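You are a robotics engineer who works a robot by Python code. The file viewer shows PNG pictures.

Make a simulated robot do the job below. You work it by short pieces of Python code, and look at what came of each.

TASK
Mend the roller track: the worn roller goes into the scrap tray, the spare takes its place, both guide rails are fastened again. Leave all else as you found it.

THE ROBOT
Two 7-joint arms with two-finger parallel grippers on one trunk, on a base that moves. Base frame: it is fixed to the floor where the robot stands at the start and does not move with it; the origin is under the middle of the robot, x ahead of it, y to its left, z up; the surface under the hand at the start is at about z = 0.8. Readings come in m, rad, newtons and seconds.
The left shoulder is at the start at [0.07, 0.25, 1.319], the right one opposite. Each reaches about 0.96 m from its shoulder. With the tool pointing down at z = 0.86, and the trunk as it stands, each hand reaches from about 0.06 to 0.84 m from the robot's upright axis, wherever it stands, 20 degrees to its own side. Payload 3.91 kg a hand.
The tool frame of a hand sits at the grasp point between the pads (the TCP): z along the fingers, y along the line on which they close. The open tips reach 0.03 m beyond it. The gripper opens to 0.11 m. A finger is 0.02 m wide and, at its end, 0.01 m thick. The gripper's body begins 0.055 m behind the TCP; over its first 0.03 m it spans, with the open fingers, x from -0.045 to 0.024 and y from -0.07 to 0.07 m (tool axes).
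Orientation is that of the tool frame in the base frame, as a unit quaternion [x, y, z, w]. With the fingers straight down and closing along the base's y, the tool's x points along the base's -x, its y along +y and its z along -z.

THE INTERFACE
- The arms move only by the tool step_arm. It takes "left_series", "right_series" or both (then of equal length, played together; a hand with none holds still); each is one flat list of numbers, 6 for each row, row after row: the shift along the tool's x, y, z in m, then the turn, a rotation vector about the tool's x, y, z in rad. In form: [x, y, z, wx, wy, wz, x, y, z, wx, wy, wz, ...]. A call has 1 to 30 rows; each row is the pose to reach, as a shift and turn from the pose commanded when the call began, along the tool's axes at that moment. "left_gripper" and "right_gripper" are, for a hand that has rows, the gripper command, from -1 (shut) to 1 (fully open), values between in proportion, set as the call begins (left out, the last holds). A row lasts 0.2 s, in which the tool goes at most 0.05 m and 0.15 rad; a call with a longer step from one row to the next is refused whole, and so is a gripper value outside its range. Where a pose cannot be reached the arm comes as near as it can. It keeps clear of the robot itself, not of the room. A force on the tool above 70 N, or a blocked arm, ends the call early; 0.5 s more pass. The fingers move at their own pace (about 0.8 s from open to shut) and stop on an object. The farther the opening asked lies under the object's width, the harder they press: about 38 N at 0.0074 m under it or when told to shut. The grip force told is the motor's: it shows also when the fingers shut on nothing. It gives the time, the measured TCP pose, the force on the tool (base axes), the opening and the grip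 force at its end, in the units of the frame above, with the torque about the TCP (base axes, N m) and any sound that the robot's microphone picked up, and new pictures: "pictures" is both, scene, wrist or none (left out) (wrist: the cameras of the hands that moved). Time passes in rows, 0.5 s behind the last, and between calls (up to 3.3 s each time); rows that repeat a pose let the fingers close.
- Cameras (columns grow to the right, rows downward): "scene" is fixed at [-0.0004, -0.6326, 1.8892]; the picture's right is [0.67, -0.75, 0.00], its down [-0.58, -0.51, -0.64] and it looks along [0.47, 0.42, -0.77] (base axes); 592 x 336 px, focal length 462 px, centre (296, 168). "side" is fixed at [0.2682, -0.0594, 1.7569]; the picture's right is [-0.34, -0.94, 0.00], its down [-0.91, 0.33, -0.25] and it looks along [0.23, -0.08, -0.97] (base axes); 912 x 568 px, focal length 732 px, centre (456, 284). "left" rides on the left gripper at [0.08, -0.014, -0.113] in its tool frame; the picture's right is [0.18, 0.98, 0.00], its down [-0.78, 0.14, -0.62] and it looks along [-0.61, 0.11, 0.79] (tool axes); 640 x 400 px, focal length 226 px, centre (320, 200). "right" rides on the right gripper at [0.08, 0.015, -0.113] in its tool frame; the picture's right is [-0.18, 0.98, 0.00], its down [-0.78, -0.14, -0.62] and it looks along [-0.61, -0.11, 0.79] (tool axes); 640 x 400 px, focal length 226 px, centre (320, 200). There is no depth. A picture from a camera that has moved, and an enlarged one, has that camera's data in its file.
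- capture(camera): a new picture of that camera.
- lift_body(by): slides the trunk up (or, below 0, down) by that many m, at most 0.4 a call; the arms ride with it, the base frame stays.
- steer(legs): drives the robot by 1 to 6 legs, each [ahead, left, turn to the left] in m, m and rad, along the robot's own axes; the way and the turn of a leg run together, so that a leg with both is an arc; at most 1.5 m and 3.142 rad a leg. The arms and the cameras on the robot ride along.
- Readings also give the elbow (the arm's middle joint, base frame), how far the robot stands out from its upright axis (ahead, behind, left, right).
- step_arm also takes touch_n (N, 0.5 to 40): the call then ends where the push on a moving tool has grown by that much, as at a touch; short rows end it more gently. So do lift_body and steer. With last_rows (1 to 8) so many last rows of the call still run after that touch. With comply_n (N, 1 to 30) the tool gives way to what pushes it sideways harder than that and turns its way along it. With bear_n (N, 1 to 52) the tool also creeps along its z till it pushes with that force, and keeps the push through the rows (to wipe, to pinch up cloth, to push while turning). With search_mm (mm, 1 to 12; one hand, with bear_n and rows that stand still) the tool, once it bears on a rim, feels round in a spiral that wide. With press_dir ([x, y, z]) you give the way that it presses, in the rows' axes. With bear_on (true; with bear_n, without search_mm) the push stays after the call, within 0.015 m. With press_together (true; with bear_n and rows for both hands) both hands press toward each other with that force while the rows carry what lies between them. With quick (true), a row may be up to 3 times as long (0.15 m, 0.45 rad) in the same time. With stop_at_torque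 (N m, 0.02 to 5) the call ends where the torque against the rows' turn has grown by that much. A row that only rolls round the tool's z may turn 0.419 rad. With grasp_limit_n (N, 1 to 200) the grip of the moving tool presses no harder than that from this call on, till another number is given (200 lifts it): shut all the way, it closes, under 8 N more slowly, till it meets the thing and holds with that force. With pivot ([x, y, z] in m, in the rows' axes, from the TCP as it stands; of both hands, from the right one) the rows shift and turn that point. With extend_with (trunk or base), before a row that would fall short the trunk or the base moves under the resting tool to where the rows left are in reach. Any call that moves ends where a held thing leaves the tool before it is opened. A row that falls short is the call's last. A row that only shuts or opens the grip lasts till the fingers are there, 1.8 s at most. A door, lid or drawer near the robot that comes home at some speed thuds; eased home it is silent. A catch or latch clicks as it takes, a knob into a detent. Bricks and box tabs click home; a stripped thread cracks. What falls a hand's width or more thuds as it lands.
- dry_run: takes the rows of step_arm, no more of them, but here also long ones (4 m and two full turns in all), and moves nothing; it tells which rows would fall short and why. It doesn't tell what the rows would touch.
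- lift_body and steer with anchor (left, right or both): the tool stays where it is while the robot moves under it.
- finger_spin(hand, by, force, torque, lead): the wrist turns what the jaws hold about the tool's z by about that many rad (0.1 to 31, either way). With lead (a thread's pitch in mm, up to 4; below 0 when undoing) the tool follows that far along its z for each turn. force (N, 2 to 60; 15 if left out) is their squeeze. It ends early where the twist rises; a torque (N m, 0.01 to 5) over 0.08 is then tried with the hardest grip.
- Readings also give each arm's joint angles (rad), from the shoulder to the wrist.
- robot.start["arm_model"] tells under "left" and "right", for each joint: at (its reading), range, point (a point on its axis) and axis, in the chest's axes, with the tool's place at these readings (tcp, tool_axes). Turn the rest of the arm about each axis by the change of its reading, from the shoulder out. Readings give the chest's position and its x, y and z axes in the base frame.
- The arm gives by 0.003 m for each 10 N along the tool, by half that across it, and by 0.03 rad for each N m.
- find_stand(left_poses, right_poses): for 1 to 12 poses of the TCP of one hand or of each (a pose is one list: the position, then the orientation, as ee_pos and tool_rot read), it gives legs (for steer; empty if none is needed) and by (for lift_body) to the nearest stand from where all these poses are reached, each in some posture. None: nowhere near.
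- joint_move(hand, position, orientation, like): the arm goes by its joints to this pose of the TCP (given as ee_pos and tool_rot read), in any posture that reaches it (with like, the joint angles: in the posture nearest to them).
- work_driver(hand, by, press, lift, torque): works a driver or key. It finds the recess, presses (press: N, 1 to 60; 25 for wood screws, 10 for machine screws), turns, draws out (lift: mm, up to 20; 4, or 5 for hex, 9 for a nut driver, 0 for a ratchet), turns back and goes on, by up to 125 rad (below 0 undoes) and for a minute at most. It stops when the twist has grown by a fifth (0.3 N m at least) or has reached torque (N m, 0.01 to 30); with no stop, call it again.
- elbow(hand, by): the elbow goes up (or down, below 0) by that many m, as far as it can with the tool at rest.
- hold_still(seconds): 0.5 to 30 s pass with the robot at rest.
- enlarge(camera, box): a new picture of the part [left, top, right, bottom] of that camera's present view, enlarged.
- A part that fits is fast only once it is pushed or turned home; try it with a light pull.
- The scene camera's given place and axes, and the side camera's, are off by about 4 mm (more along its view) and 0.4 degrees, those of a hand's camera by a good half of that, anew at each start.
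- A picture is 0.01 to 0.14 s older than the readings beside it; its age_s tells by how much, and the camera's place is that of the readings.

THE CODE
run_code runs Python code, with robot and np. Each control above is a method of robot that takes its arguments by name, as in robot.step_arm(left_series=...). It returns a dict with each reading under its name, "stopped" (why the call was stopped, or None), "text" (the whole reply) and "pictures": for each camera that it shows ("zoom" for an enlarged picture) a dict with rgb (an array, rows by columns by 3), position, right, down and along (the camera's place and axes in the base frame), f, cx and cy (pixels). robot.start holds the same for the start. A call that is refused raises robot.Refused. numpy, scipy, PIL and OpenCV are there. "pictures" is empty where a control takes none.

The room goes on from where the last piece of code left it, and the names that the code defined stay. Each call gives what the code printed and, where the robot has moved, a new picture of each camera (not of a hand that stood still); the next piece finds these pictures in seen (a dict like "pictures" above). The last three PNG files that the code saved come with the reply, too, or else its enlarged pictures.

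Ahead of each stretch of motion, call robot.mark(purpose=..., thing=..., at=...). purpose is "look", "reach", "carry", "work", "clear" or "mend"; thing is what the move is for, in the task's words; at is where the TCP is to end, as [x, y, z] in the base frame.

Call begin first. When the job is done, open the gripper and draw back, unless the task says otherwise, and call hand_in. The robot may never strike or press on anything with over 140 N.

Request:
begin()

```text
The code runs in /workdir/runs/start0.
clock: 0.0
left_ee_pos: [0.7058, 0.1166, 1.0076]
left_tool_rot: [0.0, 1.0, 0.001, 0.0]
left_contact_force: [0.6, 0.1, 0.3]
left_ft_torque: [0.01, 0.0, -0.02]
left_finger_gap: 0.1101
left_grasp_force: 0.1
left_joint angles: [0.791, -0.19, -0.08, 1.215, -0.084, -2.018, 0.155]
left_elbow: [0.3637, 0.1764, 1.0586]
right_ee_pos: [0.4737, -0.3324, 1.028]
right_tool_rot: [0.0, 1.0, 0.0, -0.001]
right_contact_force: [-0.5, 0.5, 0.9]
right_ft_torque: [0.0, 0.0, 0.01]
right_finger_gap: 0.11
right_grasp_force: 0.1
right_joint angles: [0.728, 1.082, -0.845, 2.101, -1.911, 1.702, -2.285]
right_elbow: [0.2127, -0.5974, 1.1781]
trunk travel left (down, up): [-0.754, 0.186]
robot x, y, heading: [0.0027, 0.0045, 0.003]
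stands out: [0.754, 0.29, 0.318, 0.682]
chest position: [0.0044, -0.003, 1.3195]
chest axes: [[1.0, 0.0, -0.0038], [0.0, 1.0, 0.0015], [0.0038, -0.0015, 1.0]]
at 0 s; pictures: scene, right, left, side
```

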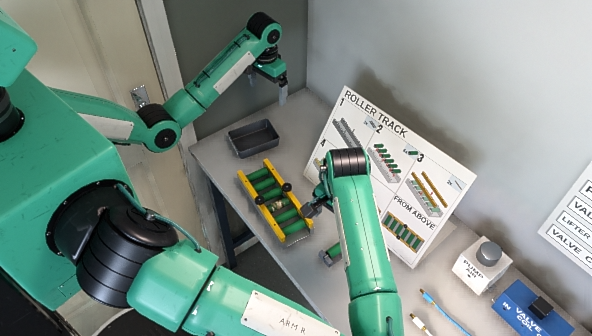

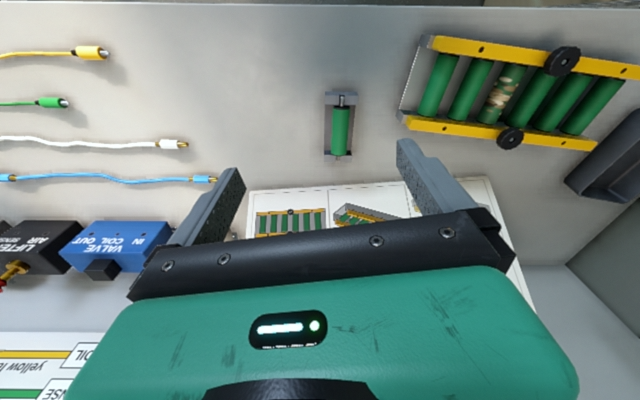

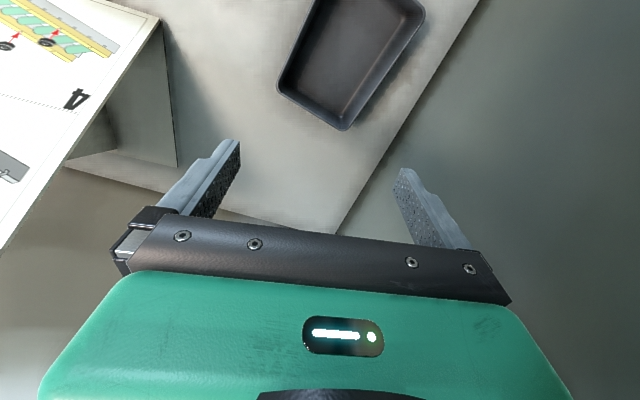

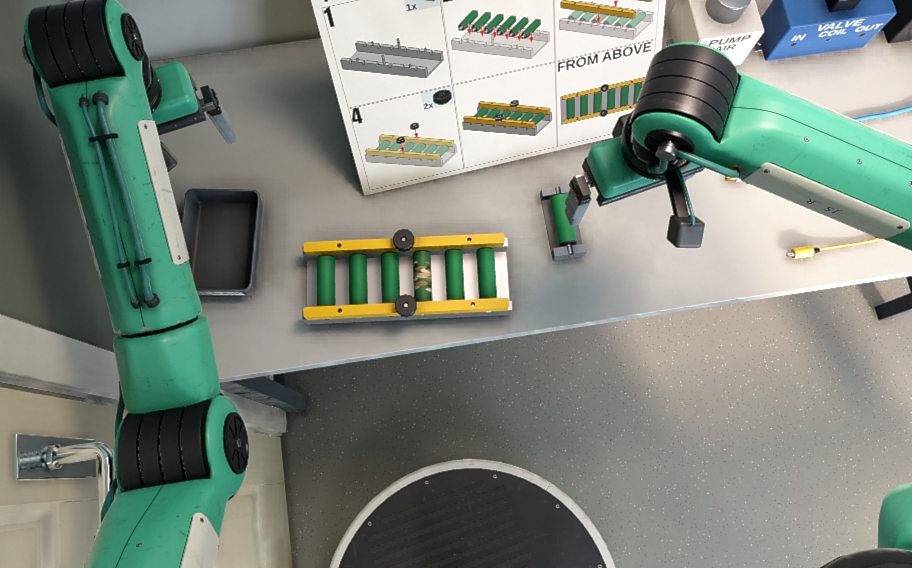

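```python
from PIL import Image
def sv(p,n):
    Image.fromarray(p['rgb']).save(n)
def zoom(cam,box,n):
    r=robot.enlarge(camera=cam,box=box); p=r['pictures']['zoom']; sv(p,n); return p
z1=zoom('side',[290,210,530,340],'z1.png')
z2=zoom('side',[310,0,680,200],'z2.png')
z3=zoom('scene',[300,80,480,270],'z3.png')
print({k:v for k,v in z1.items() if k!='rgb'}, z1['rgb'].shape)
print(robot.start.keys())
print(robot.start['arm_model'])
```

```text
{'position': array([ 0.2682, -0.0594,  1.7569]), 'right': array([-0.3421, -0.9396,  0.    ]), 'down': array([-0.911 ,  0.3317, -0.2451]), 'along': array([ 0.2303, -0.0839, -0.9695]), 'f': 2780.2, 'cx': 630.8, 'cy': 318.2, 'age_s': 0.127} (568, 912, 3)
dict_keys(['stopped', 'text', 'clock', 'left_ee_pos', 'left_tool_rot', 'left_contact_force', 'left_ft_torque', 'left_finger_gap', 'left_grasp_force', 'left_joint angles', 'left_elbow', 'right_ee_pos', 'right_tool_rot', 'right_contact_force', 'right_ft_torque', 'right_finger_gap', 'right_grasp_force', 'right_joint angles', 'right_elbow', 'trunk travel left (down, up)', 'robot x, y, heading', 'stands out', 'chest position', 'chest axes', 'pictures', 'arm_model'])
{'left': {'at': [0.79133, -0.19076, -0.08046, 1.21457, -0.08412, -2.01673, 0.15621], 'range': [[-1.15192, 2.96706], [-0.40143, 2.56563], [-2.56563, 2.56563], [0.03491, 2.51327], [-2.86234, 2.86234], [-2.00713, 2.00713], [-3.00197, 3.00197]], 'point': [[0.065, 0.1764, 0.0003], [0.065, 0.252, 0.0002], [0.1491, 0.2291, -0.0823], [0.3592, 0.1742, -0.2602], [0.4727, 0.1547, -0.2264], [0.6962, 0.1196, -0.1163], [0.6966, 0.1195, -0.1713]], 'axis': [[0.0, -1.0, 0.0015], [0.7002, 0.0011, 0.714], [-0.701, 0.1906, 0.6872], [-0.1911, -0.9786, 0.0764], [-0.8884, 0.1393, -0.4374], [-0.1554, -0.9879, 0.0009], [-0.0065, 0.0019, 1.0]], 'slides':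 [False, False, False, False, False, False, False], 'tcp': [0.6975, 0.1193, -0.3063], 'tool_axes': [[-1.0, -0.0002, -0.0065], [-0.0002, 1.0, -0.0019], [0.0065, -0.0019, -1.0]]}, 'right': {'at': [0.72728, 1.08245, -0.84439, 2.10068, -1.91096, 1.70239, -2.28533], 'range': [[-1.15192, 2.96706], [-0.40143, 2.56563], [-2.56563, 2.56563], [0.03491, 2.51327], [-2.86234, 2.86234], [-2.00713, 2.00713], [-3.00197, 3.00197]], 'point': [[0.065, -0.1724, 0.0008], [0.065, -0.248, 0.001], [0.1026, -0.354, -0.0408], [0.209, -0.5945, -0.1392], [0.3007, -0.5175, -0.1298], [0.4639, -0.329, -0.0961], [0.4643, -0.3291, -0.1511]], 'axis': [[0.0, -1.0, 0.0015], [-0.7444, -0.001, -0.6677], [0.3132, -0.8837, -0.3479], [0.1649, -0.3101, 0.9363], [0.6487, 0.7491, 0.1339], [-0.7554, 0.6553, -0.0062], [0.0064, -0.0021, -1.0]], 'slides': [False, False, False, False, False, False, False], 'tcp': [0.4651, -0.3294, -0.2861], 'tool_axes': [[-1.0, -0.0001, -0.0064], [-0.0001, 1.0, -0.0021], [0.0064, -0.0021, -1.0]]}}
at 0 s; pictures: z1.png, z2.png, z3.png
```

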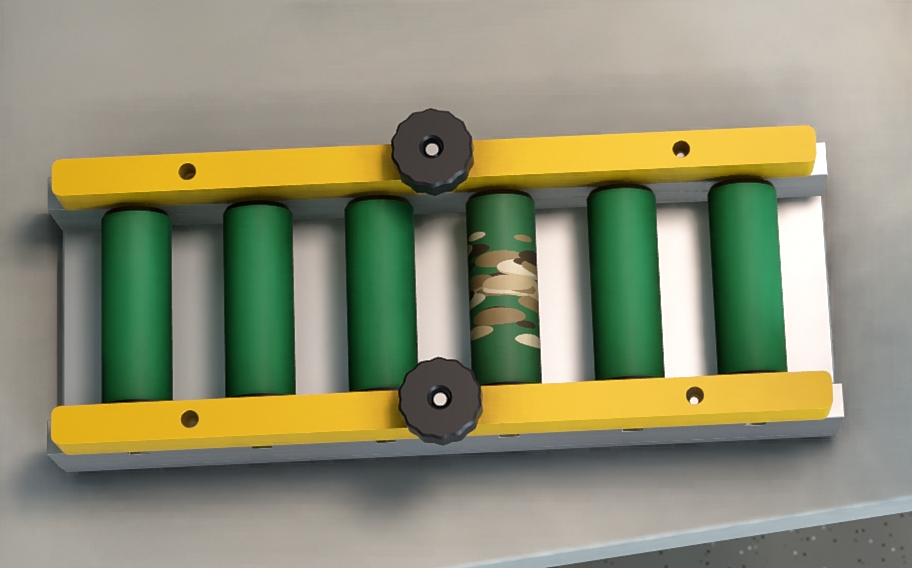

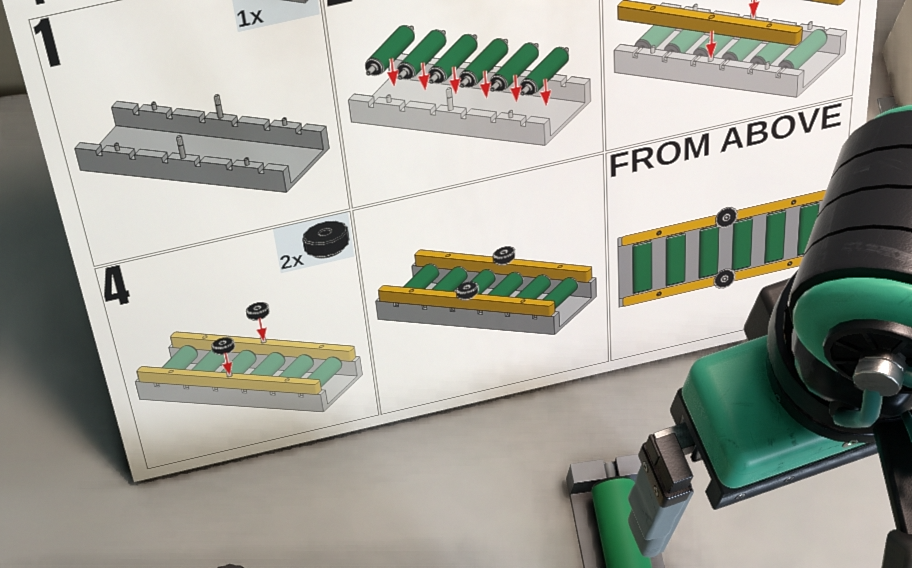

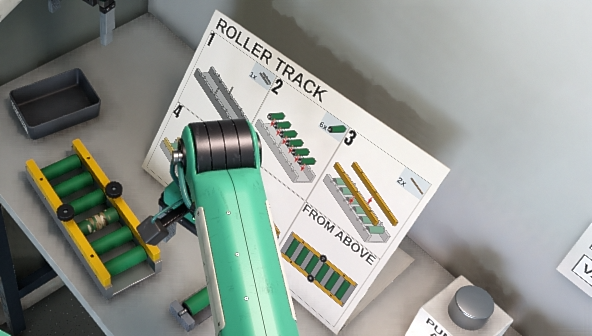

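```python
z4=zoom('scene',[225,150,325,255],'z4.png')
z5=zoom('right',[390,20,640,170],'z5.png')
z6=zoom('side',[510,175,630,275],'z6.png')
for z in (z4,z5,z6): print({k:v for k,v in z.items() if k!='rgb'}, z['rgb'].shape)
```

```text
{'position': array([-4.0000e-04, -6.3260e-01,  1.8892e+00]), 'right': array([ 0.666 , -0.7459,  0.    ]), 'down': array([-0.576 , -0.5144, -0.6353]), 'along': array([ 0.4739,  0.4231, -0.7723]), 'f': 1477.0, 'cx': 363.2, 'cy': 57.6, 'age_s': 0.113} (336, 592, 3)
{'position': array([ 0.3934, -0.3177,  1.1415]), 'right': array([1.779e-01, 9.840e-01, 6.000e-04]), 'down': array([ 0.7764, -0.1407,  0.6144]), 'along': array([ 0.6047, -0.1088, -0.789 ]), 'f': 578.5, 'cx': -179.2, 'cy': 468.8, 'age_s': 0.119} (400, 640, 3)
{'position': array([ 0.2682, -0.0594,  1.7569]), 'right': array([-0.3421, -0.9396,  0.    ]), 'down': array([-0.911 ,  0.3317, -0.2451]), 'along': array([ 0.2303, -0.0839, -0.9695]), 'f': 4155.7, 'cx': -191.5, 'cy': 619.1, 'age_s': 0.127} (568, 912, 3)
at 0 s; pictures: z4.png, z5.png, z6.png
```

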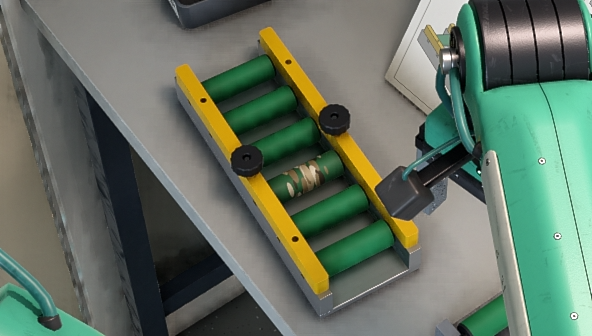

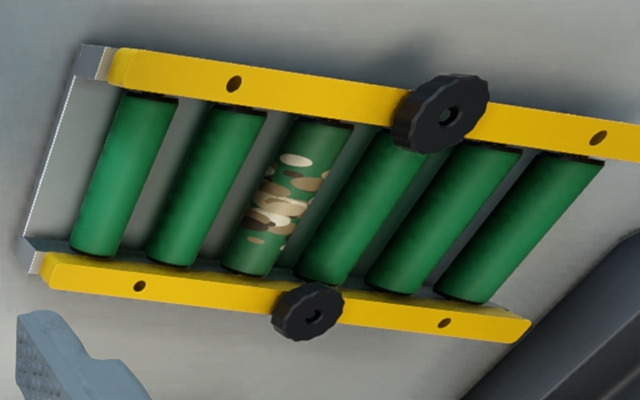

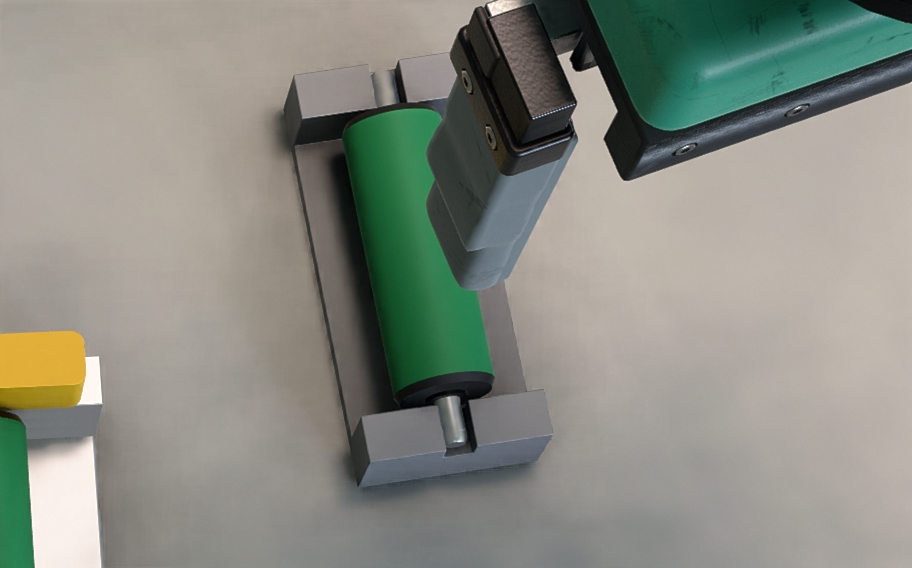

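```python
import cv2
from scipy.spatial.transform import Rotation as Rot
np.set_printoptions(precision=4,suppress=True,linewidth=150)
def ray(p,u,v):
    d=p['along']+p['right']*(u-p['cx'])/p['f']+p['down']*(v-p['cy'])/p['f']
    return np.array(p['position'],float),d/np.linalg.norm(d)
def onz(p,u,v,z):
    o,d=ray(p,u,v); return o+d*(z-o[2])/d[2]
def tri(*obs):
    A=np.zeros((3,3));b=np.zeros(3);R=[]
    for p,u,v in obs:
        o,d=ray(p,u,v);M=np.eye(3)-np.outer(d,d);A+=M;b+=M@o;R.append((o,M))
    x=np.linalg.solve(A,b)
    return x,[round(float(np.linalg.norm(M@(x-o))),4) for o,M in R]
def proj(p,X):
    d=np.array(X)-p['position'];z=d@p['along']
    return np.stack([p['cx']+p['f']*(d@p['right'])/z,p['cy']+p['f']*(d@p['down'])/z],-1)
F={'nutN':[(z1,440,398),(z4,246.5,158),(z5,449,115)],
'nutF':[(z1,432,148),(z4,335,116),(z5,313,317)],
'hNR':[(z1,695,395.5),(z4,294.7,239),(z5,233.5,84)],
'hNL':[(z1,190,419),(z4,203,100),(z5,598.5,138)],
'hFR':[(z1,681.5,149),(z5,139.5,286)],
'hFL':[(z1,187,171.5),(z4,288,61.5),(z5,444.5,322.5)]}
for k,o in F.items():
    print(k,*tri(*o), '| side+right',tri(o[0],o[-1])[0])
za=zoom('side',[365,215,445,265],'za.png')
zb=zoom('side',[365,280,445,330],'zb.png')
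zc=zoom('right',[300,70,390,170],'zc.png')
```

```text
nutN [ 0.4749 -0.07    0.8661] [0.0018, 0.0044, 0.0049] | side+right [ 0.4733 -0.0683  0.8644]
nutF [ 0.559  -0.0947  0.8638] [0.0007, 0.0045, 0.004] | side+right [ 0.5571 -0.0935  0.8633]
hNR [ 0.4501 -0.1503  0.8514] [0.0018, 0.0038, 0.0045] | side+right [ 0.4488 -0.1491  0.8483]
hNL [0.4998 0.0102 0.8533] [0.0017, 0.0048, 0.005] | side+right [0.4981 0.0121 0.8516]
hFR [ 0.5328 -0.1744  0.8464] [0.002, 0.002] | side+right [ 0.5328 -0.1744  0.8464]
hFL [ 0.5832 -0.0141  0.8509] [0.0008, 0.0048, 0.0048] | side+right [ 0.5813 -0.0127  0.8502]
at 0 s; pictures: za.png, zb.png, zc.png
```

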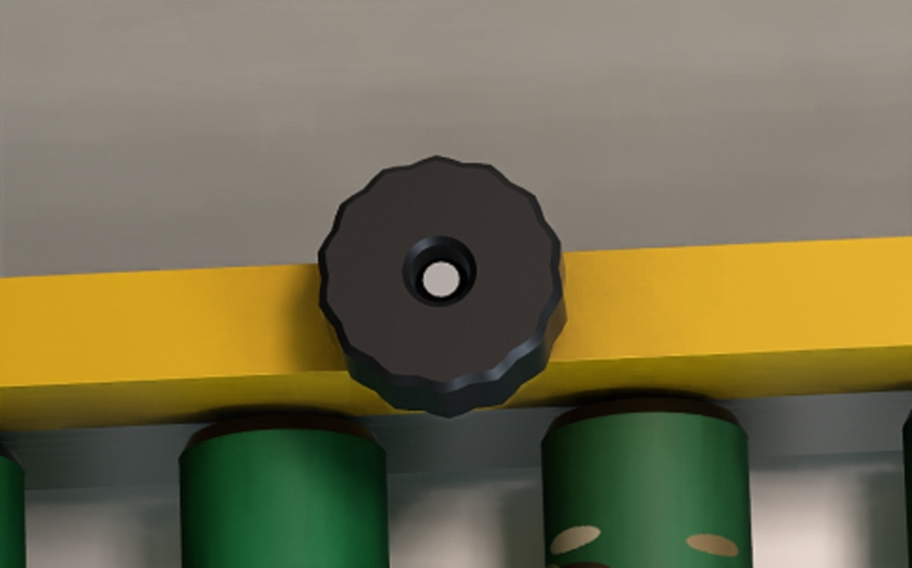

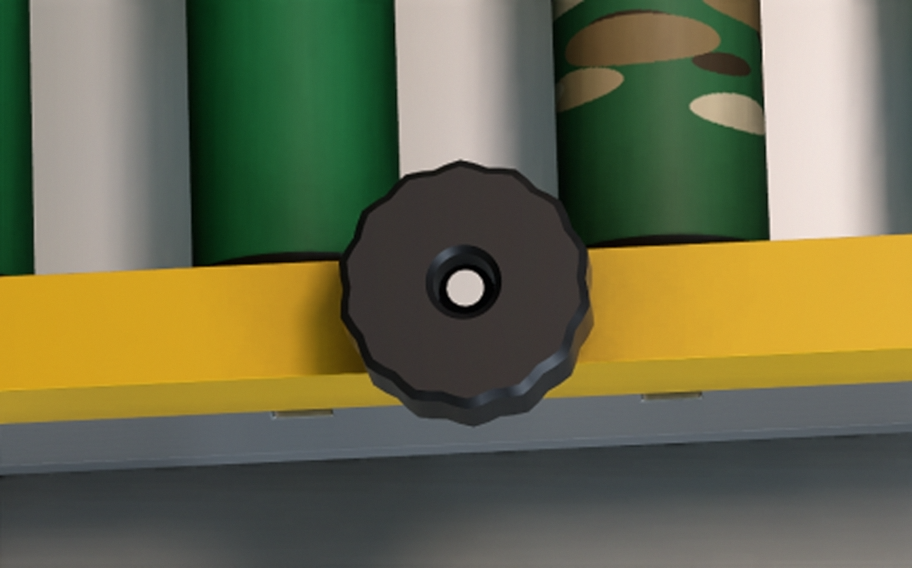

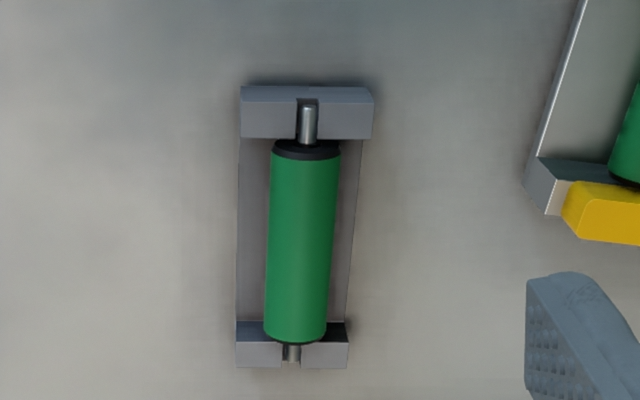

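```python
P0=robot.start['pictures']
print('cradle near-left bottom',tri((z6,360,487),(zc,366,87)))
print('cradle near-left top outer',tri((z6,369,461),(zc,375,103)))
print('cradle near-right top outer',tri((z6,553,434),(zc,241,101)))
print('cradle far-left top outer',tri((z6,294,74),(zc,347,367)))
print('axle near',tri((z6,456,445),(zc,308,104)))
print('board BL',tri((z2,133,483),(z4,386,80)))
def ortho(p,z,x0=0.3,x1=0.9,y0=-0.75,y1=0.35,s=1000):
    H=int((x1-x0)*s);W=int((y1-y0)*s)
    X=x1-np.arange(H)/s;Y=y1-np.arange(W)/s
    G=np.stack(list(np.meshgrid(X,Y,indexing='ij'))+[np.full((H,W),z)],-1)
    uv=proj(p,G).astype(np.float32)
    im=cv2.remap(p['rgb'],uv[...,0]-.5,uv[...,1]-.5,cv2.INTER_CUBIC)
    return im
def grid(im,x0=0.3,x1=0.9,y0=-0.75,y1=0.35,s=1000,st=0.1):
    im=im.copy()
    for x in np.arange(np.ceil(x0/st)*st,x1,st):
        r=int(round((x1-x)*s));cv2.line(im,(0,r),(im.shape[1],r),(255,0,0),1);cv2.putText(im,'%.2f'%x,(2,r-2),0,.4,(255,0,0))
    for y in np.arange(np.ceil(y0/st)*st,y1,st):
        c=int(round((y1-y)*s));cv2.line(im,(c,0),(c,im.shape[0]),(255,0,0),1);cv2.putText(im,'%.2f'%y,(c+2,12),0,.4,(255,0,0))
    return im
Image.fromarray(grid(ortho(P0['side'],0.8))).save('o1.png')
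Image.fromarray(grid(ortho(P0['right'],0.8))).save('o2.png')
Image.fromarray(grid(ortho(P0['scene'],0.8))).save('o3.png')
```

```text
cradle near-left bottom (array([ 0.4808, -0.2796,  0.7895]), [0.0024, 0.0024])
cradle near-left top outer (array([ 0.4815, -0.2792,  0.81  ]), [0.0024, 0.0024])
cradle near-right top outer (array([ 0.4739, -0.3243,  0.8048]), [0.0024, 0.0024])
cradle far-left top outer (array([ 0.5805, -0.2985,  0.8085]), [0.0013, 0.0013])
axle near (array([ 0.4793, -0.3016,  0.8043]), [0.0025, 0.0025])
board BL (array([ 0.6636, -0.066 ,  0.7927]), [0.0025, 0.0025])
at 0 s; pictures: o1.png, o2.png, o3.png
```

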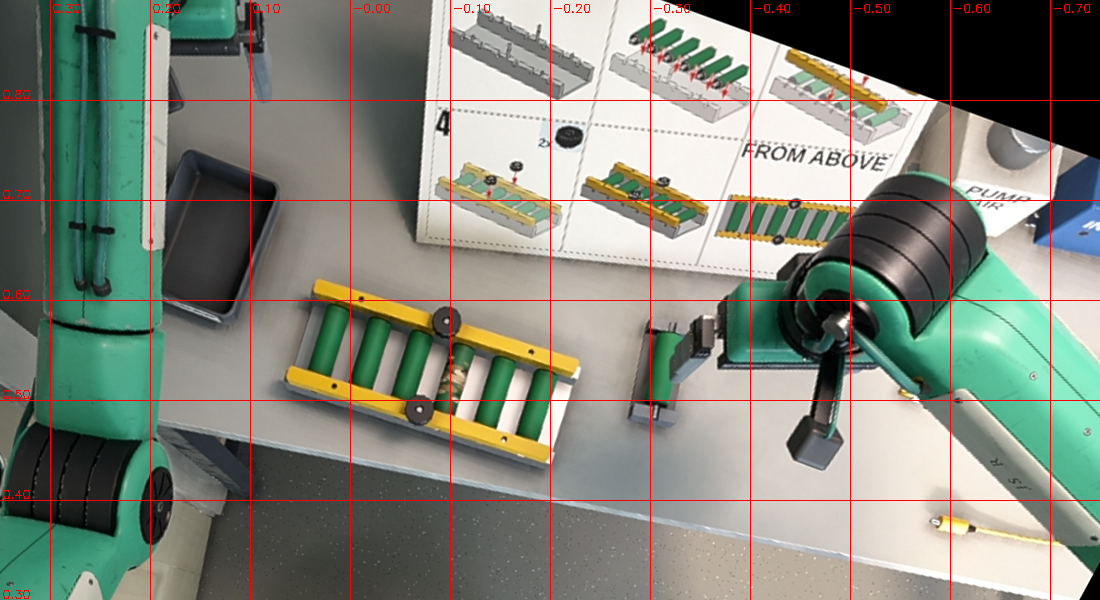

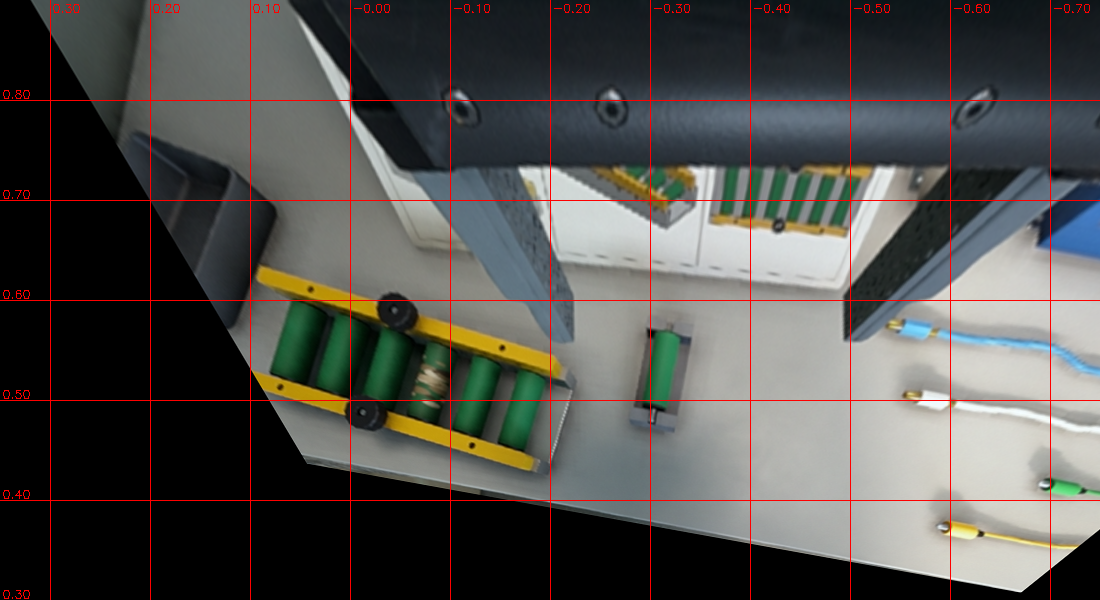

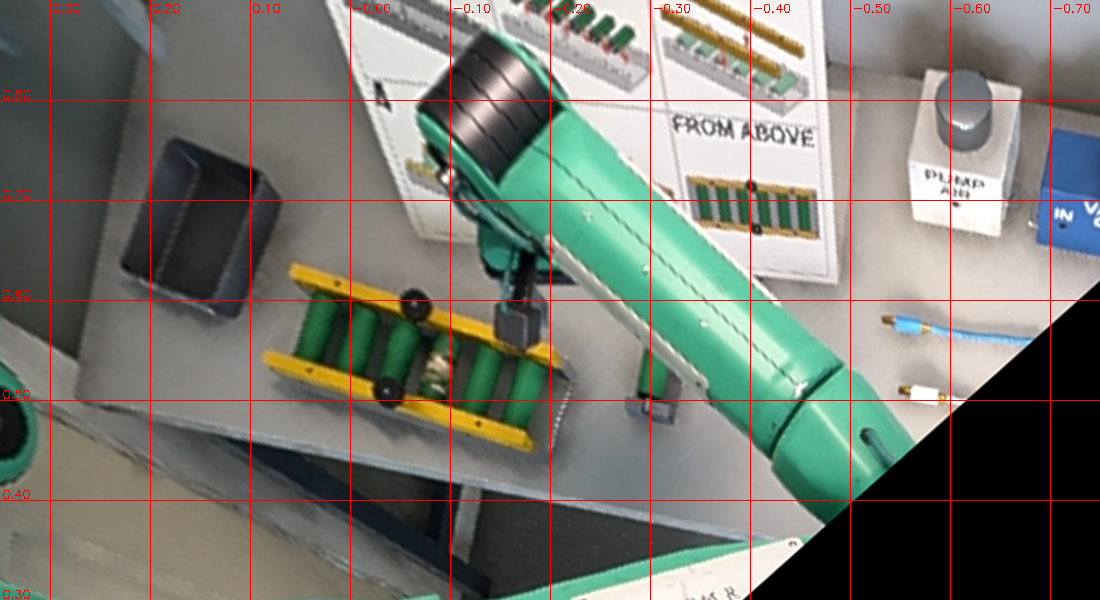

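```python
SZ={'right':(640,400),'left':(640,400),'side':(912,568),'scene':(592,336)}
def mosaic(cam,k=4,cols=None,rows=None):
    W,H=SZ[cam];big=np.zeros((H*k,W*k,3),np.uint8);out=None
    for j in (rows if rows is not None else range(k)):
        for i in (cols if cols is not None else range(k)):
            p=robot.enlarge(camera=cam,box=[i*W//k,j*H//k,(i+1)*W//k,(j+1)*H//k])['pictures']['zoom']
            big[j*H:(j+1)*H,i*W:(i+1)*W]=p['rgb']
            if out is None:
                out=dict(p);out['cx']=p['cx']+i*W;out['cy']=p['cy']+j*H
    out['rgb']=big
    if cam in('left','right'):
        out['tcp']=np.array(S[cam+'_ee_pos']);out['R']=Rot.from_quat(S[cam+'_tool_rot']);out['gap']=S[cam+'_finger_gap']
    return out
def crop(p,box,n=None,s=1):
    l,t,r,b=[int(v) for v in box]
    im=Image.fromarray(p['rgb']).crop((l,t,r,b))
    if s!=1: im=im.resize((int((r-l)*s),int((b-t)*s)),Image.BICUBIC)
    q=dict(p);q['rgb']=np.array(im);q['f']=p['f']*s;q['cx']=(p['cx']-l)*s;q['cy']=(p['cy']-t)*s
    if n: im.save(n)
    return q
S=dict(robot.start)
def upd(r,show=True,h='right'):
    for k,v in r.items():
        if k!='pictures': S[k]=v
    if show:
        for hh in ([h] if isinstance(h,str) else h):
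            R=Rot.from_quat(S[hh+'_tool_rot'])
            print(hh,'t',S['clock'],'pos',S[hh+'_ee_pos'],'yaw %.2f'%yawof(R),'z',R.as_matrix()[:2,2],'F',S[hh+'_contact_force'],'T',S[hh+'_ft_torque'],'gap',S[hh+'_finger_gap'],'gf',S[hh+'_grasp_force'],'q',S[hh+'_joint angles'],'stopped',r.get('stopped'))
    return r
RD=Rot.from_quat([0,1,0,0])
def RY(deg): return Rot.from_euler('z',deg,degrees=True)*RD
def yawof(R):
    y=R.as_matrix()[:,1];return np.degrees(np.arctan2(-y[0],y[1]))
def pose(h): return np.array(S[h+'_ee_pos'],float),Rot.from_quat(S[h+'_tool_rot'])
def G(w): return float(np.clip(2*w/0.11-1,-1,1))
from scipy.ndimage import gaussian_filter1d
def plan(h,wps,v=0.035,w=0.12,n=None,blend=0.012,base=None):
    # smooth path through the waypoints [(pos,R or yaw or None),...]
    p0,R0=base if base is not None else pose(h)
    pts=[np.zeros(6)]
    for p,R in wps:
        if R is None: rv=pts[-1][3:]
        else:
            if not isinstance(R,Rot): R=RY(R)
            rv=(R0.inv()*R).as_rotvec()
        pts.append(np.r_[R0.inv().apply(np.array(p,float)-p0),rv])
    pts=np.array(pts);d=np.diff(pts,axis=0)
    T=np.r_[0,np.cumsum(np.maximum(np.maximum(np.linalg.norm(d[:,:3],axis=1)/v,np.linalg.norm(d[:,3:],axis=1)/w),1e-4))]
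    tt=np.linspace(0,T[-1],1001);X=np.stack([np.interp(tt,T,pts[:,i]) for i in range(6)],1)
    if len(wps)>1 and blend:
        sg=min(blend/v/(T[-1]/1000),200)
        Xp=np.r_[2*X[0]-X[:0:-1],X,2*X[-1]-X[-2::-1]]
        X=gaussian_filter1d(Xp,sg,axis=0)[1000:2001]
    if n is None: n=max(2,int(np.ceil(T[-1]))+2)
    sp=np.minimum(1,np.minimum(np.arange(1,n+1),np.arange(n,0,-1))/3.);u=np.cumsum(sp)/sp.sum()
    return np.stack([np.interp(u*T[-1],tt,X[:,i]) for i in range(6)],1)
def move(h,wps,grip=None,v=0.035,w=0.12,n=None,blend=0.012,hold=0,dry=False,base=None,**kw):
    rows=plan(h,wps,v,w,n,blend,base)
    if hold: rows=np.r_[rows,np.repeat(rows[-1:],hold,0)]
    a={h+'_series':[float(x) for x in rows.ravel()]}
    if dry: 
        print(len(rows),robot.dry_run(**a)['text']);return
    if grip is not None: a[h+'_gripper']=G(grip)
    return upd(robot.step_arm(**a,**kw),h=h)
MR0=mosaic('right',rows=[0,1,2]);ML0=mosaic('left',rows=[0,1,2]);MS0=mosaic('side',rows=[0,1,2]);MC0=mosaic('scene')
print({k:v for k,v in MR0.items() if k!='rgb'})
move('right',[([0.473,-0.068,0.925],-107)],dry=True)
c=crop(MR0,[700,450,2000,1000],'a.png')
```

```text
{'position': array([ 0.3934, -0.3177,  1.1415]), 'right': array([0.1779, 0.984 , 0.0006]), 'down': array([ 0.7764, -0.1407,  0.6144]), 'along': array([ 0.6047, -0.1088, -0.789 ]), 'f': 903.8, 'cx': 1280.0, 'cy': 800.0, 'age_s': 0.119, 'tcp': array([ 0.4737, -0.3324,  1.028 ]), 'R': Rotation.from_matrix(array([[-1.   ,  0.   , -0.002],
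                            [ 0.   ,  1.   ,  0.   ],
                            [ 0.002,  0.   , -1.   ]])), 'gap': 0.11}
18 every row is in reach
at 0 s; pictures: scene, side, a.png
```

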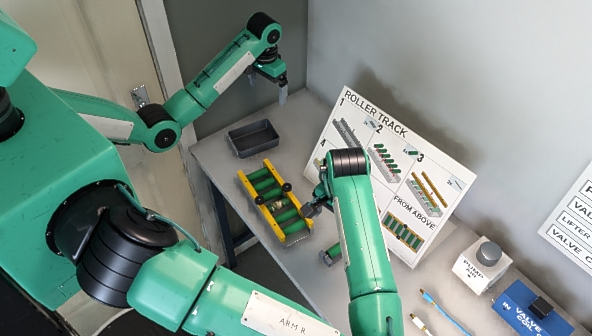

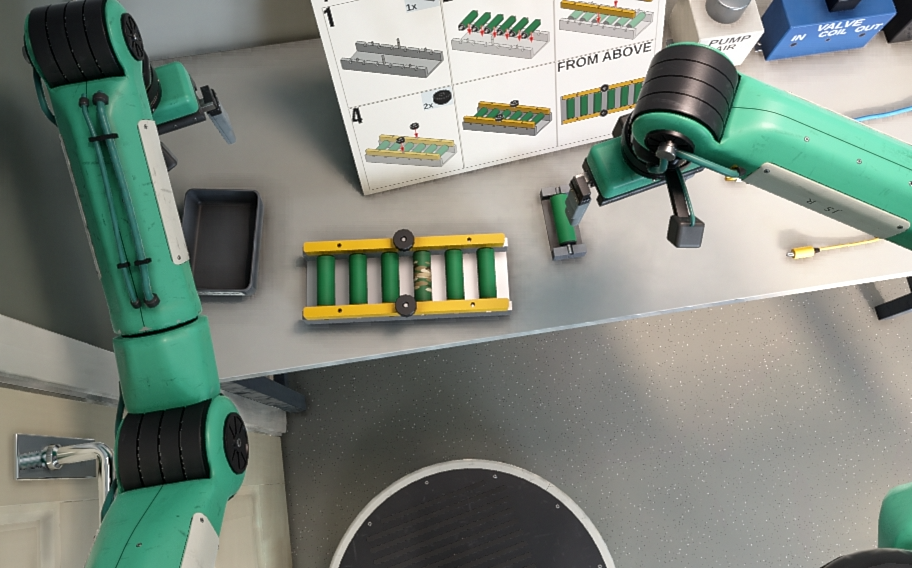

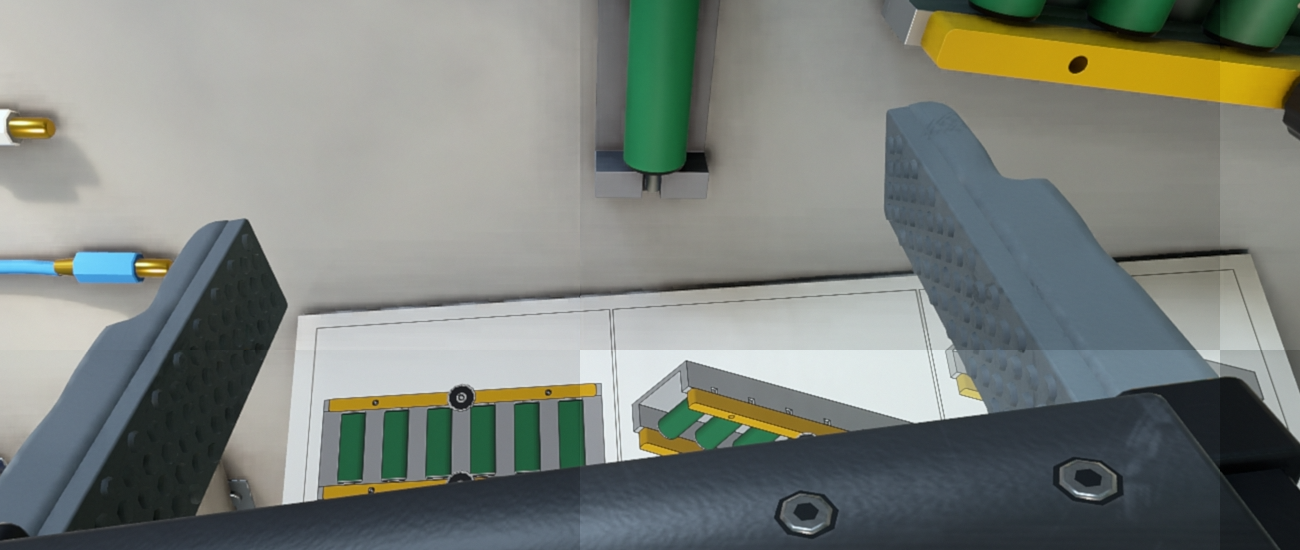

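```python
for sy in(-1,1):
    for sx in (1,-1):
        print(sx,sy,proj(c,c['tcp']+c['R'].apply([sx*.01,sy*.055,.03])))
robot.mark(purpose='reach',thing='thumb nut of the near guide rail',at=[0.473,-0.068,0.884])
r=move('right',[([0.473,-0.075,0.96],-100),([0.473,-0.068,0.92],-107)],grip=0.045)
MR1=mosaic('right',rows=[0,1,2])
crop(MR1,[0,0,2560,1200],'a.png',0.5);c1=crop(MR1,[950,350,1750,950],'b.png',1.5)
```

```text
1 -1 [269.0227 218.1752]
-1 -1 [308.8569 307.1799]
1 1 [891.0223 115.2916]
-1 1 [887.6224 218.4483]
right t 4.2 pos [0.471, -0.0668, 0.9196] yaw -106.67 z [0.0016 0.0012] F [-0.1, 0.2, -0.3] T [0.0, 0.04, -0.02] gap 0.0449 gf 0.0 q [0.792, 0.459, -1.213, 1.89, -2.239, 1.73, -0.033] stopped None
at 4 s; pictures: scene, right, side, a.png, b.png
```

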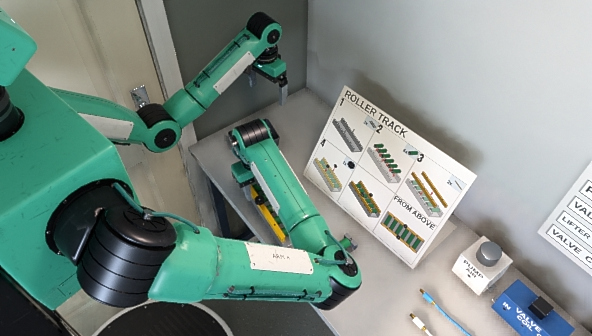

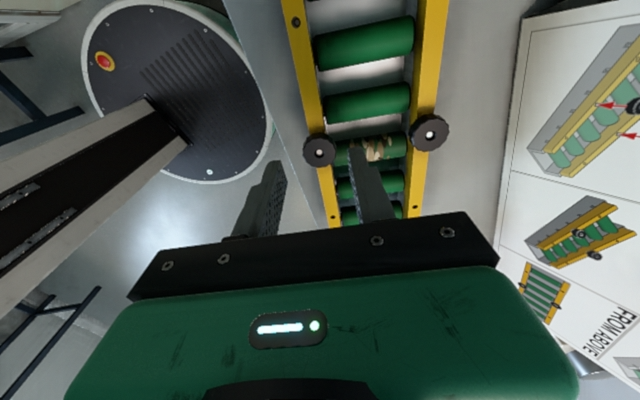

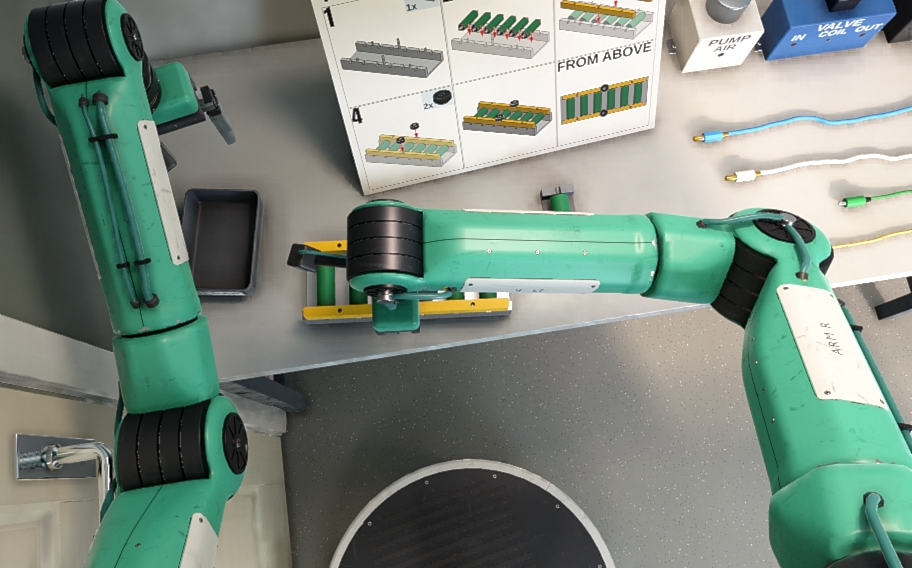

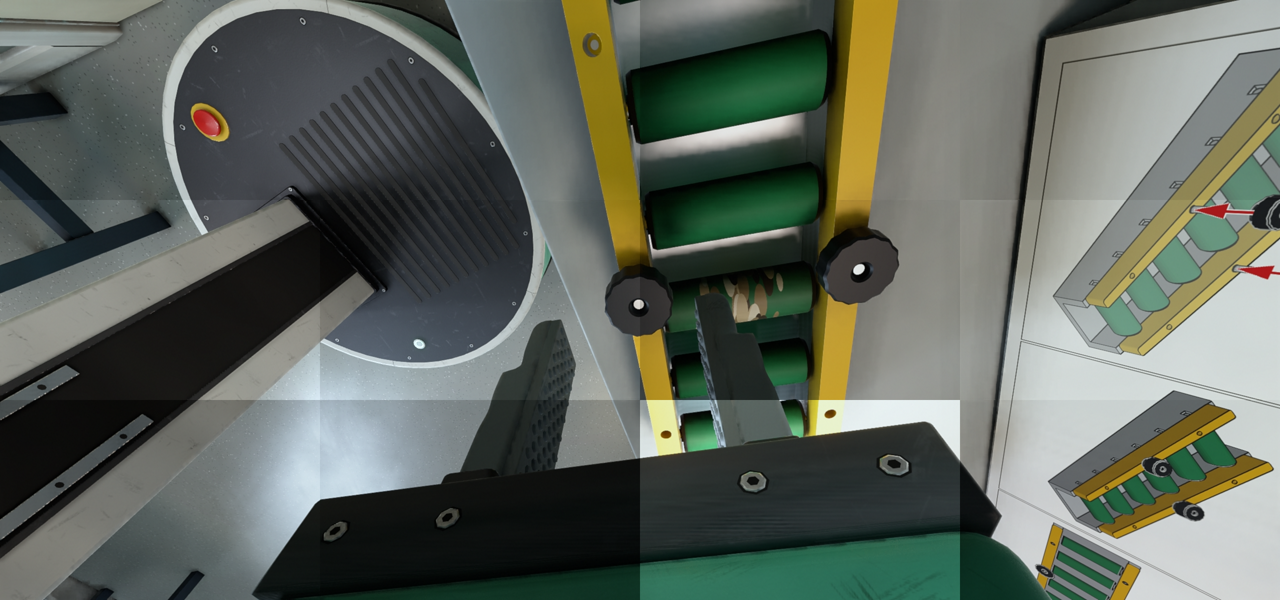

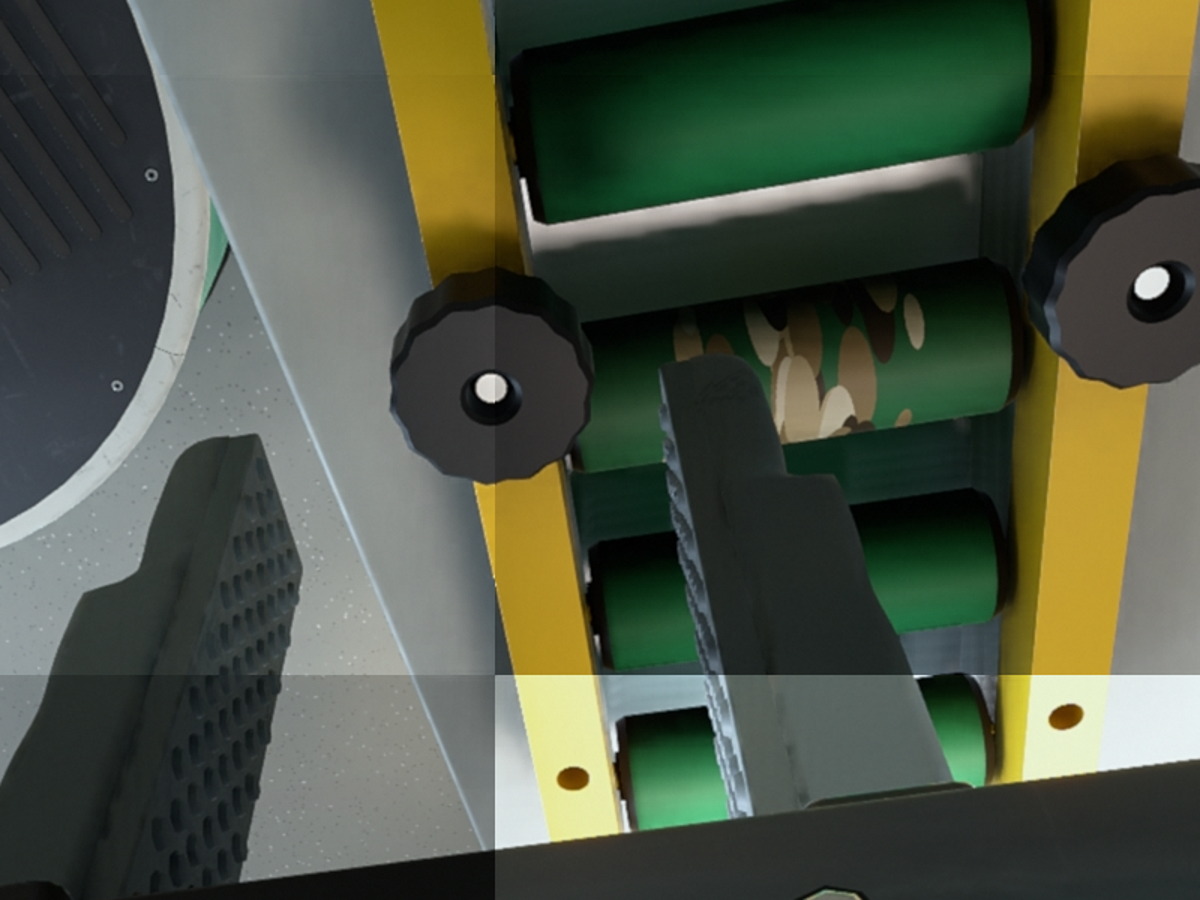

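```python
from scipy.optimize import least_squares
print(r['text'])
def corr(p,e):
    # e: shift (camera axes) and turn (camera axes)
    A=np.stack([p['right'],p['down'],p['along']],1);q=dict(p)
    q['position']=p['position']+A@e[:3];B=A@Rot.from_rotvec(e[3:]).as_matrix()
    q['right'],q['down'],q['along']=B.T;return q
def TP(t,a,b,z):
    # a along track (to the left), b across (away from robot)
    ca,sa=np.cos(t[2]),np.sin(t[2]);return np.array([t[0]-sa*a+ca*b,t[1]+ca*a+sa*b,z])
def feat(t,k):
    b=t[5]*(1 if 'F' in k else -1)
    if k.startswith('nut'): return TP(t,0,b,t[3]+t[6])
    if k.startswith('stud'): return TP(t,0,b,t[3]+t[7])
    if k.startswith('pin'): return TP(t,t[4]*(1 if k[-1]=='L' else -1),b,t[3]+t[8])
    return TP(t,t[4]*(1 if k[-1]=='L' else -1),b,t[3])
OBS=[] # cam, view id, picture, feature, u, v, sigma px
for k,o in F.items():
    for p,u,v in o:
        cam='side' if p is z1 else 'scene' if p is z4 else 'right'
        if cam=='side' and k.startswith('nut'): continue
        OBS.append((cam,0,p,k,u,v,0.8))
OBS+=[('side',0,za,'nutF',439.5,271,2),('side',0,zb,'nutN',464,281.5,2),('side',0,za,'studF',441,279,2),('side',0,zb,'studN',465.5,288,2)]
OBS+=[('right',1,c1,'nutN',491.5,397,1.5),('right',1,c1,'nutF',1160,292,1.5),('right',1,c1,'studN',491.5,387,1),('right',1,c1,'studF',1152,283.5,1),('right',1,c1,'hNR',572.5,778,1),('right',1,c1,'hFR',1066,716.5,1),('right',1,MR1,'hNL',1184,89.5,1.5)]
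FING=[('right',c,1,-1,246,219),('right',c,-1,-1,288,304),('right',c,1,1,886,110),('right',c,-1,1,884,210),('right',c1,1,-1,258,434),('right',c1,-1,-1,303,568),('right',c1,1,1,659,366)]
CAMS=['side','scene','right','left']
def solve(verbose=True):
    views=sorted({(o[0],o[1]) for o in OBS if o[0] in('right','left')})
    def un(x): return x[:9],dict(zip(CAMS,x[9:33].reshape(4,6))),x[33:36],dict(zip(views,x[36:].reshape(-1,6)))
    def res(x):
        t,E,fg,V=un(x);r=[]
        for cam,vi,p,k,u,v,s in OBS:
            e=E[cam]+V.get((cam,vi),0)
            r+=list((proj(corr(p,e),feat(t,k))-[u,v])/s)
        for cam,p,sx,sy,u,v in FING:
            r+=list((proj(corr(p,E[cam]),p['tcp']+p['R'].apply([sx*(.01+fg[0]),sy*(p['gap']/2+fg[1]),.03+fg[2]]))-[u,v])/(p['f']/600))
        for cam in CAMS:
            k=1 if cam in('side','scene') else .6
            r+=list(E[cam]/(k*np.array([.004,.004,.006,.007,.007,.007])))
        r+=list(fg/[.0005,.001,.0005])
        for v in V.values(): r+=list(v/np.array([.0005]*3+[.0015]*3))
        r.append((t[8]+.008)/.02)
        return np.array(r)
    x0=np.r_[0.515,-0.08,-0.297,0.85,0.084,0.0435,0.012,0.009,-0.008,np.zeros(27+6*len(views))]
    s=least_squares(res,x0,x_scale=1e-3);t,E,fg,V=un(s.x)
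    sd=np.sqrt(np.diag(np.linalg.inv(s.jac.T@s.jac)))
    if verbose:
        print('cost',s.cost,'track',t,'yaw',np.degrees(t[2]),'\nsd',sd[:9]);print(E,fg,V);print(np.round(s.fun,1))
    return t,E,V
T,E,V=solve()
print(feat(T,'nutN'),feat(T,'nutF'))
print(onz(corr(c1,E['right']),491.5,397,T[3]+T[6]))
```

```text
clock: 4.2
left_ee_pos: [0.7056, 0.117, 1.0075]
left_tool_rot: [0.0, 1.0, 0.001, 0.0]
left_contact_force: [0.2, 0.3, 0.0]
left_ft_torque: [0.0, -0.02, 0.0]
left_finger_gap: 0.1101
left_grasp_force: 0.0
left_joint angles: [0.791, -0.192, -0.082, 1.215, -0.086, -2.019, 0.157]
left_elbow: [0.3615, 0.1725, 1.057]
right_ee_pos: [0.471, -0.0668, 0.9196]
right_tool_rot: [0.802, 0.597, 0.001, 0.0]
right_contact_force: [-0.1, 0.2, -0.3]
right_ft_torque: [0.0, 0.04, -0.02]
right_finger_gap: 0.0449
right_grasp_force: 0.0
right_joint angles: [0.792, 0.459, -1.213, 1.89, -2.239, 1.73, -0.033]
right_elbow: [0.3346, -0.4088, 1.066]
right joints allow a turn about the tool's z of: [3.316, -3.142]
trunk travel left (down, up): [-0.754, 0.186]
robot x, y, heading: [0.0027, 0.0045, 0.003]
stands out: [0.754, 0.29, 0.319, 0.487]
chest position: [0.0056, 0.0002, 1.319]
chest axes: [[1.0, 0.0, -0.0041], [0.0, 1.0, 0.0005], [0.0041, -0.0005, 1.0]]
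cost 51.01120385380369 track [ 0.5136 -0.0833 -0.3013  0.8523  0.0842  0.0432  0.0146  0.012  -0.008 ] yaw -17.263297063852175 
sd [0.0005 0.0005 0.0021 0.0011 0.0002 0.0001 0.0003 0.0003 0.02  ]
{'side': array([ 0.0013,  0.0018, -0.0019, -0.0006,  0.0022,  0.0001]), 'scene': array([-0.0007,  0.0003, -0.0002, -0.0022, -0.0039, -0.0031]), 'right': array([ 0.0027, -0.0008,  0.0015, -0.0037, -0.0037,  0.0036]), 'left': array([ 0.,  0., -0., -0.,  0., -0.])} [-0.0005  0.0011 -0.    ] {('right', 0): array([ 0.0001, -0.    , -0.0001,  0.0002, -0.0007,  0.0001]), ('right', 1): array([ 0.0001, -0.    ,  0.    , -0.0009,  0.    , -0.0009])}
[-0.2 -0.8  0.7  1.  -0.6 -0.2  0.7 -0.5 -0.2 -0.3  0.6  0.5  0.2 -0.7 -0.5 -0.  -0.1  0.3 -0.6 -0.7 -0.4 -0.5 -0.4  0.4  0.2 -0.4  0.3  0.2 -0.6
  0.6  0.2  0.3  0.1  0.7  0.2 -0.1  0.1  0.  -0.  -0.3 -0.2 -0.7  0.1  0.7 -0.1 -0.6  0.2  0.8 -0.4  0.1  0.7  0.   2.4  2.6  1.   2.2  1.3  3.1
  0.9  2.3 -1.5 -3.3 -2.1 -3.9 -2.1 -3.1  0.3  0.4 -0.3 -0.1  0.3  0.  -0.2  0.1 -0.  -0.3 -0.6 -0.4  1.1 -0.3  0.4 -0.9 -0.9  0.9  0.   0.  -0.
 -0.   0.  -0.  -1.1  1.1 -0.1  0.1 -0.1 -0.1  0.2 -0.5  0.1  0.2 -0.   0.  -0.6  0.  -0.6  0. ]
[ 0.4724 -0.0705  0.8669] [ 0.5549 -0.0962  0.8669]
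[ 0.4724 -0.0704  0.8669]
at 4 s; pictures: none, as the robot has not moved
```

```python
def solve(verbose=True):
    views=sorted({(o[0],o[1]) for o in OBS if o[0] in('right','left')})
    def un(x): return x[:9],dict(zip(CAMS,x[9:33].reshape(4,6))),x[33:37],dict(zip(views,x[37:].reshape(-1,6)))
    def res(x):
        t,E,fg,V=un(x);r=[]
        for cam,vi,p,k,u,v,s in OBS:
            e=E[cam]+V.get((cam,vi),0)
            r+=list((proj(corr(p,e),feat(t,k))-[u,v])/s)
        for cam,p,sx,sy,u,v in FING:
            r+=list((proj(corr(p,E[cam]),p['tcp']+p['R'].apply([sx*(.01+fg[0])+sy*fg[3],sy*(p['gap']/2+fg[1]),.03+fg[2]]))-[u,v])/(p['f']/600))
        for cam in CAMS:
            k=1 if cam in('side','scene') else .6
            r+=list(E[cam]/(k*np.array([.004,.004,.006,.007,.007,.007])))
        r+=list(fg/[.0005,.002,.0005,.002])
        for v in V.values(): r+=list(v/np.array([.0005]*3+[.0015]*3))
        r.append((t[8]+.008)/.02)
        return np.array(r)
    x0=np.r_[0.515,-0.08,-0.297,0.85,0.084,0.0435,0.012,0.009,-0.008,np.zeros(28+6*len(views))]
    s=least_squares(res,x0,x_scale=1e-3);t,E,fg,V=un(s.x)
    sd=np.sqrt(np.diag(np.linalg.inv(s.jac.T@s.jac)))
    if verbose:
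        print('cost',s.cost,'track',t,'yaw',np.degrees(t[2]),'\nsd',sd[:9]);print(E,fg,V);print(np.round(s.fun,1))
    return t,E,V
T,E,V=solve()
print(feat(T,'nutN'),feat(T,'nutF'))
```

```text
cost 48.26307586154539 track [ 0.5134 -0.0833 -0.2983  0.852   0.0842  0.0432  0.0146  0.0119 -0.008 ] yaw -17.09111398103145 
sd [0.0005 0.0005 0.0026 0.0011 0.0002 0.0001 0.0003 0.0003 0.02  ]
{'side': array([ 0.0016,  0.0018, -0.0018, -0.0007,  0.002 , -0.0028]), 'scene': array([-0.0004,  0.0003, -0.0003, -0.0023, -0.0043, -0.0052]), 'right': array([ 0.0026, -0.0009,  0.0017, -0.0043, -0.0024,  0.0004]), 'left': array([ 0.,  0.,  0., -0., -0.,  0.])} [-0.0006  0.0011 -0.0001  0.0003] {('right', 0): array([ 0.0001,  0.0001, -0.    , -0.0001, -0.0007,  0.0006]), ('right', 1): array([-0.    , -0.    ,  0.0001, -0.0007, -0.0003, -0.0006])}
[-0.2 -0.8  0.7  1.1 -0.6 -0.2  0.6 -0.5 -0.2 -0.3  0.7  0.4  0.2 -0.6 -0.4  0.  -0.2  0.4 -0.4 -0.6 -0.5 -0.5 -0.5  0.3  0.2 -0.4  0.2  0.2 -0.6
  0.6  0.2  0.3  0.2  0.7  0.2 -0.1  0.2  0.  -0.1 -0.3 -0.2 -0.6 -0.   0.6 -0.1 -0.5  0.2  0.6 -0.3  0.2  0.7  0.   2.5  3.   0.8  2.4  1.5  2.6
  0.8  1.7 -1.2 -2.4 -2.1 -3.4 -2.3 -4.   0.4  0.5 -0.3 -0.1  0.3 -0.4 -0.1  0.1 -0.  -0.3 -0.6 -0.7  1.1 -0.4  0.5 -1.  -0.6  0.1  0.   0.   0.
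 -0.  -0.   0.  -1.2  0.5 -0.1  0.2  0.1  0.3 -0.  -0.1 -0.5  0.4 -0.1 -0.   0.2 -0.5 -0.2 -0.4  0. ]
[ 0.4722 -0.0706  0.8665] [ 0.5547 -0.096   0.8665]
at 4 s; pictures: none, as the robot has not moved
```

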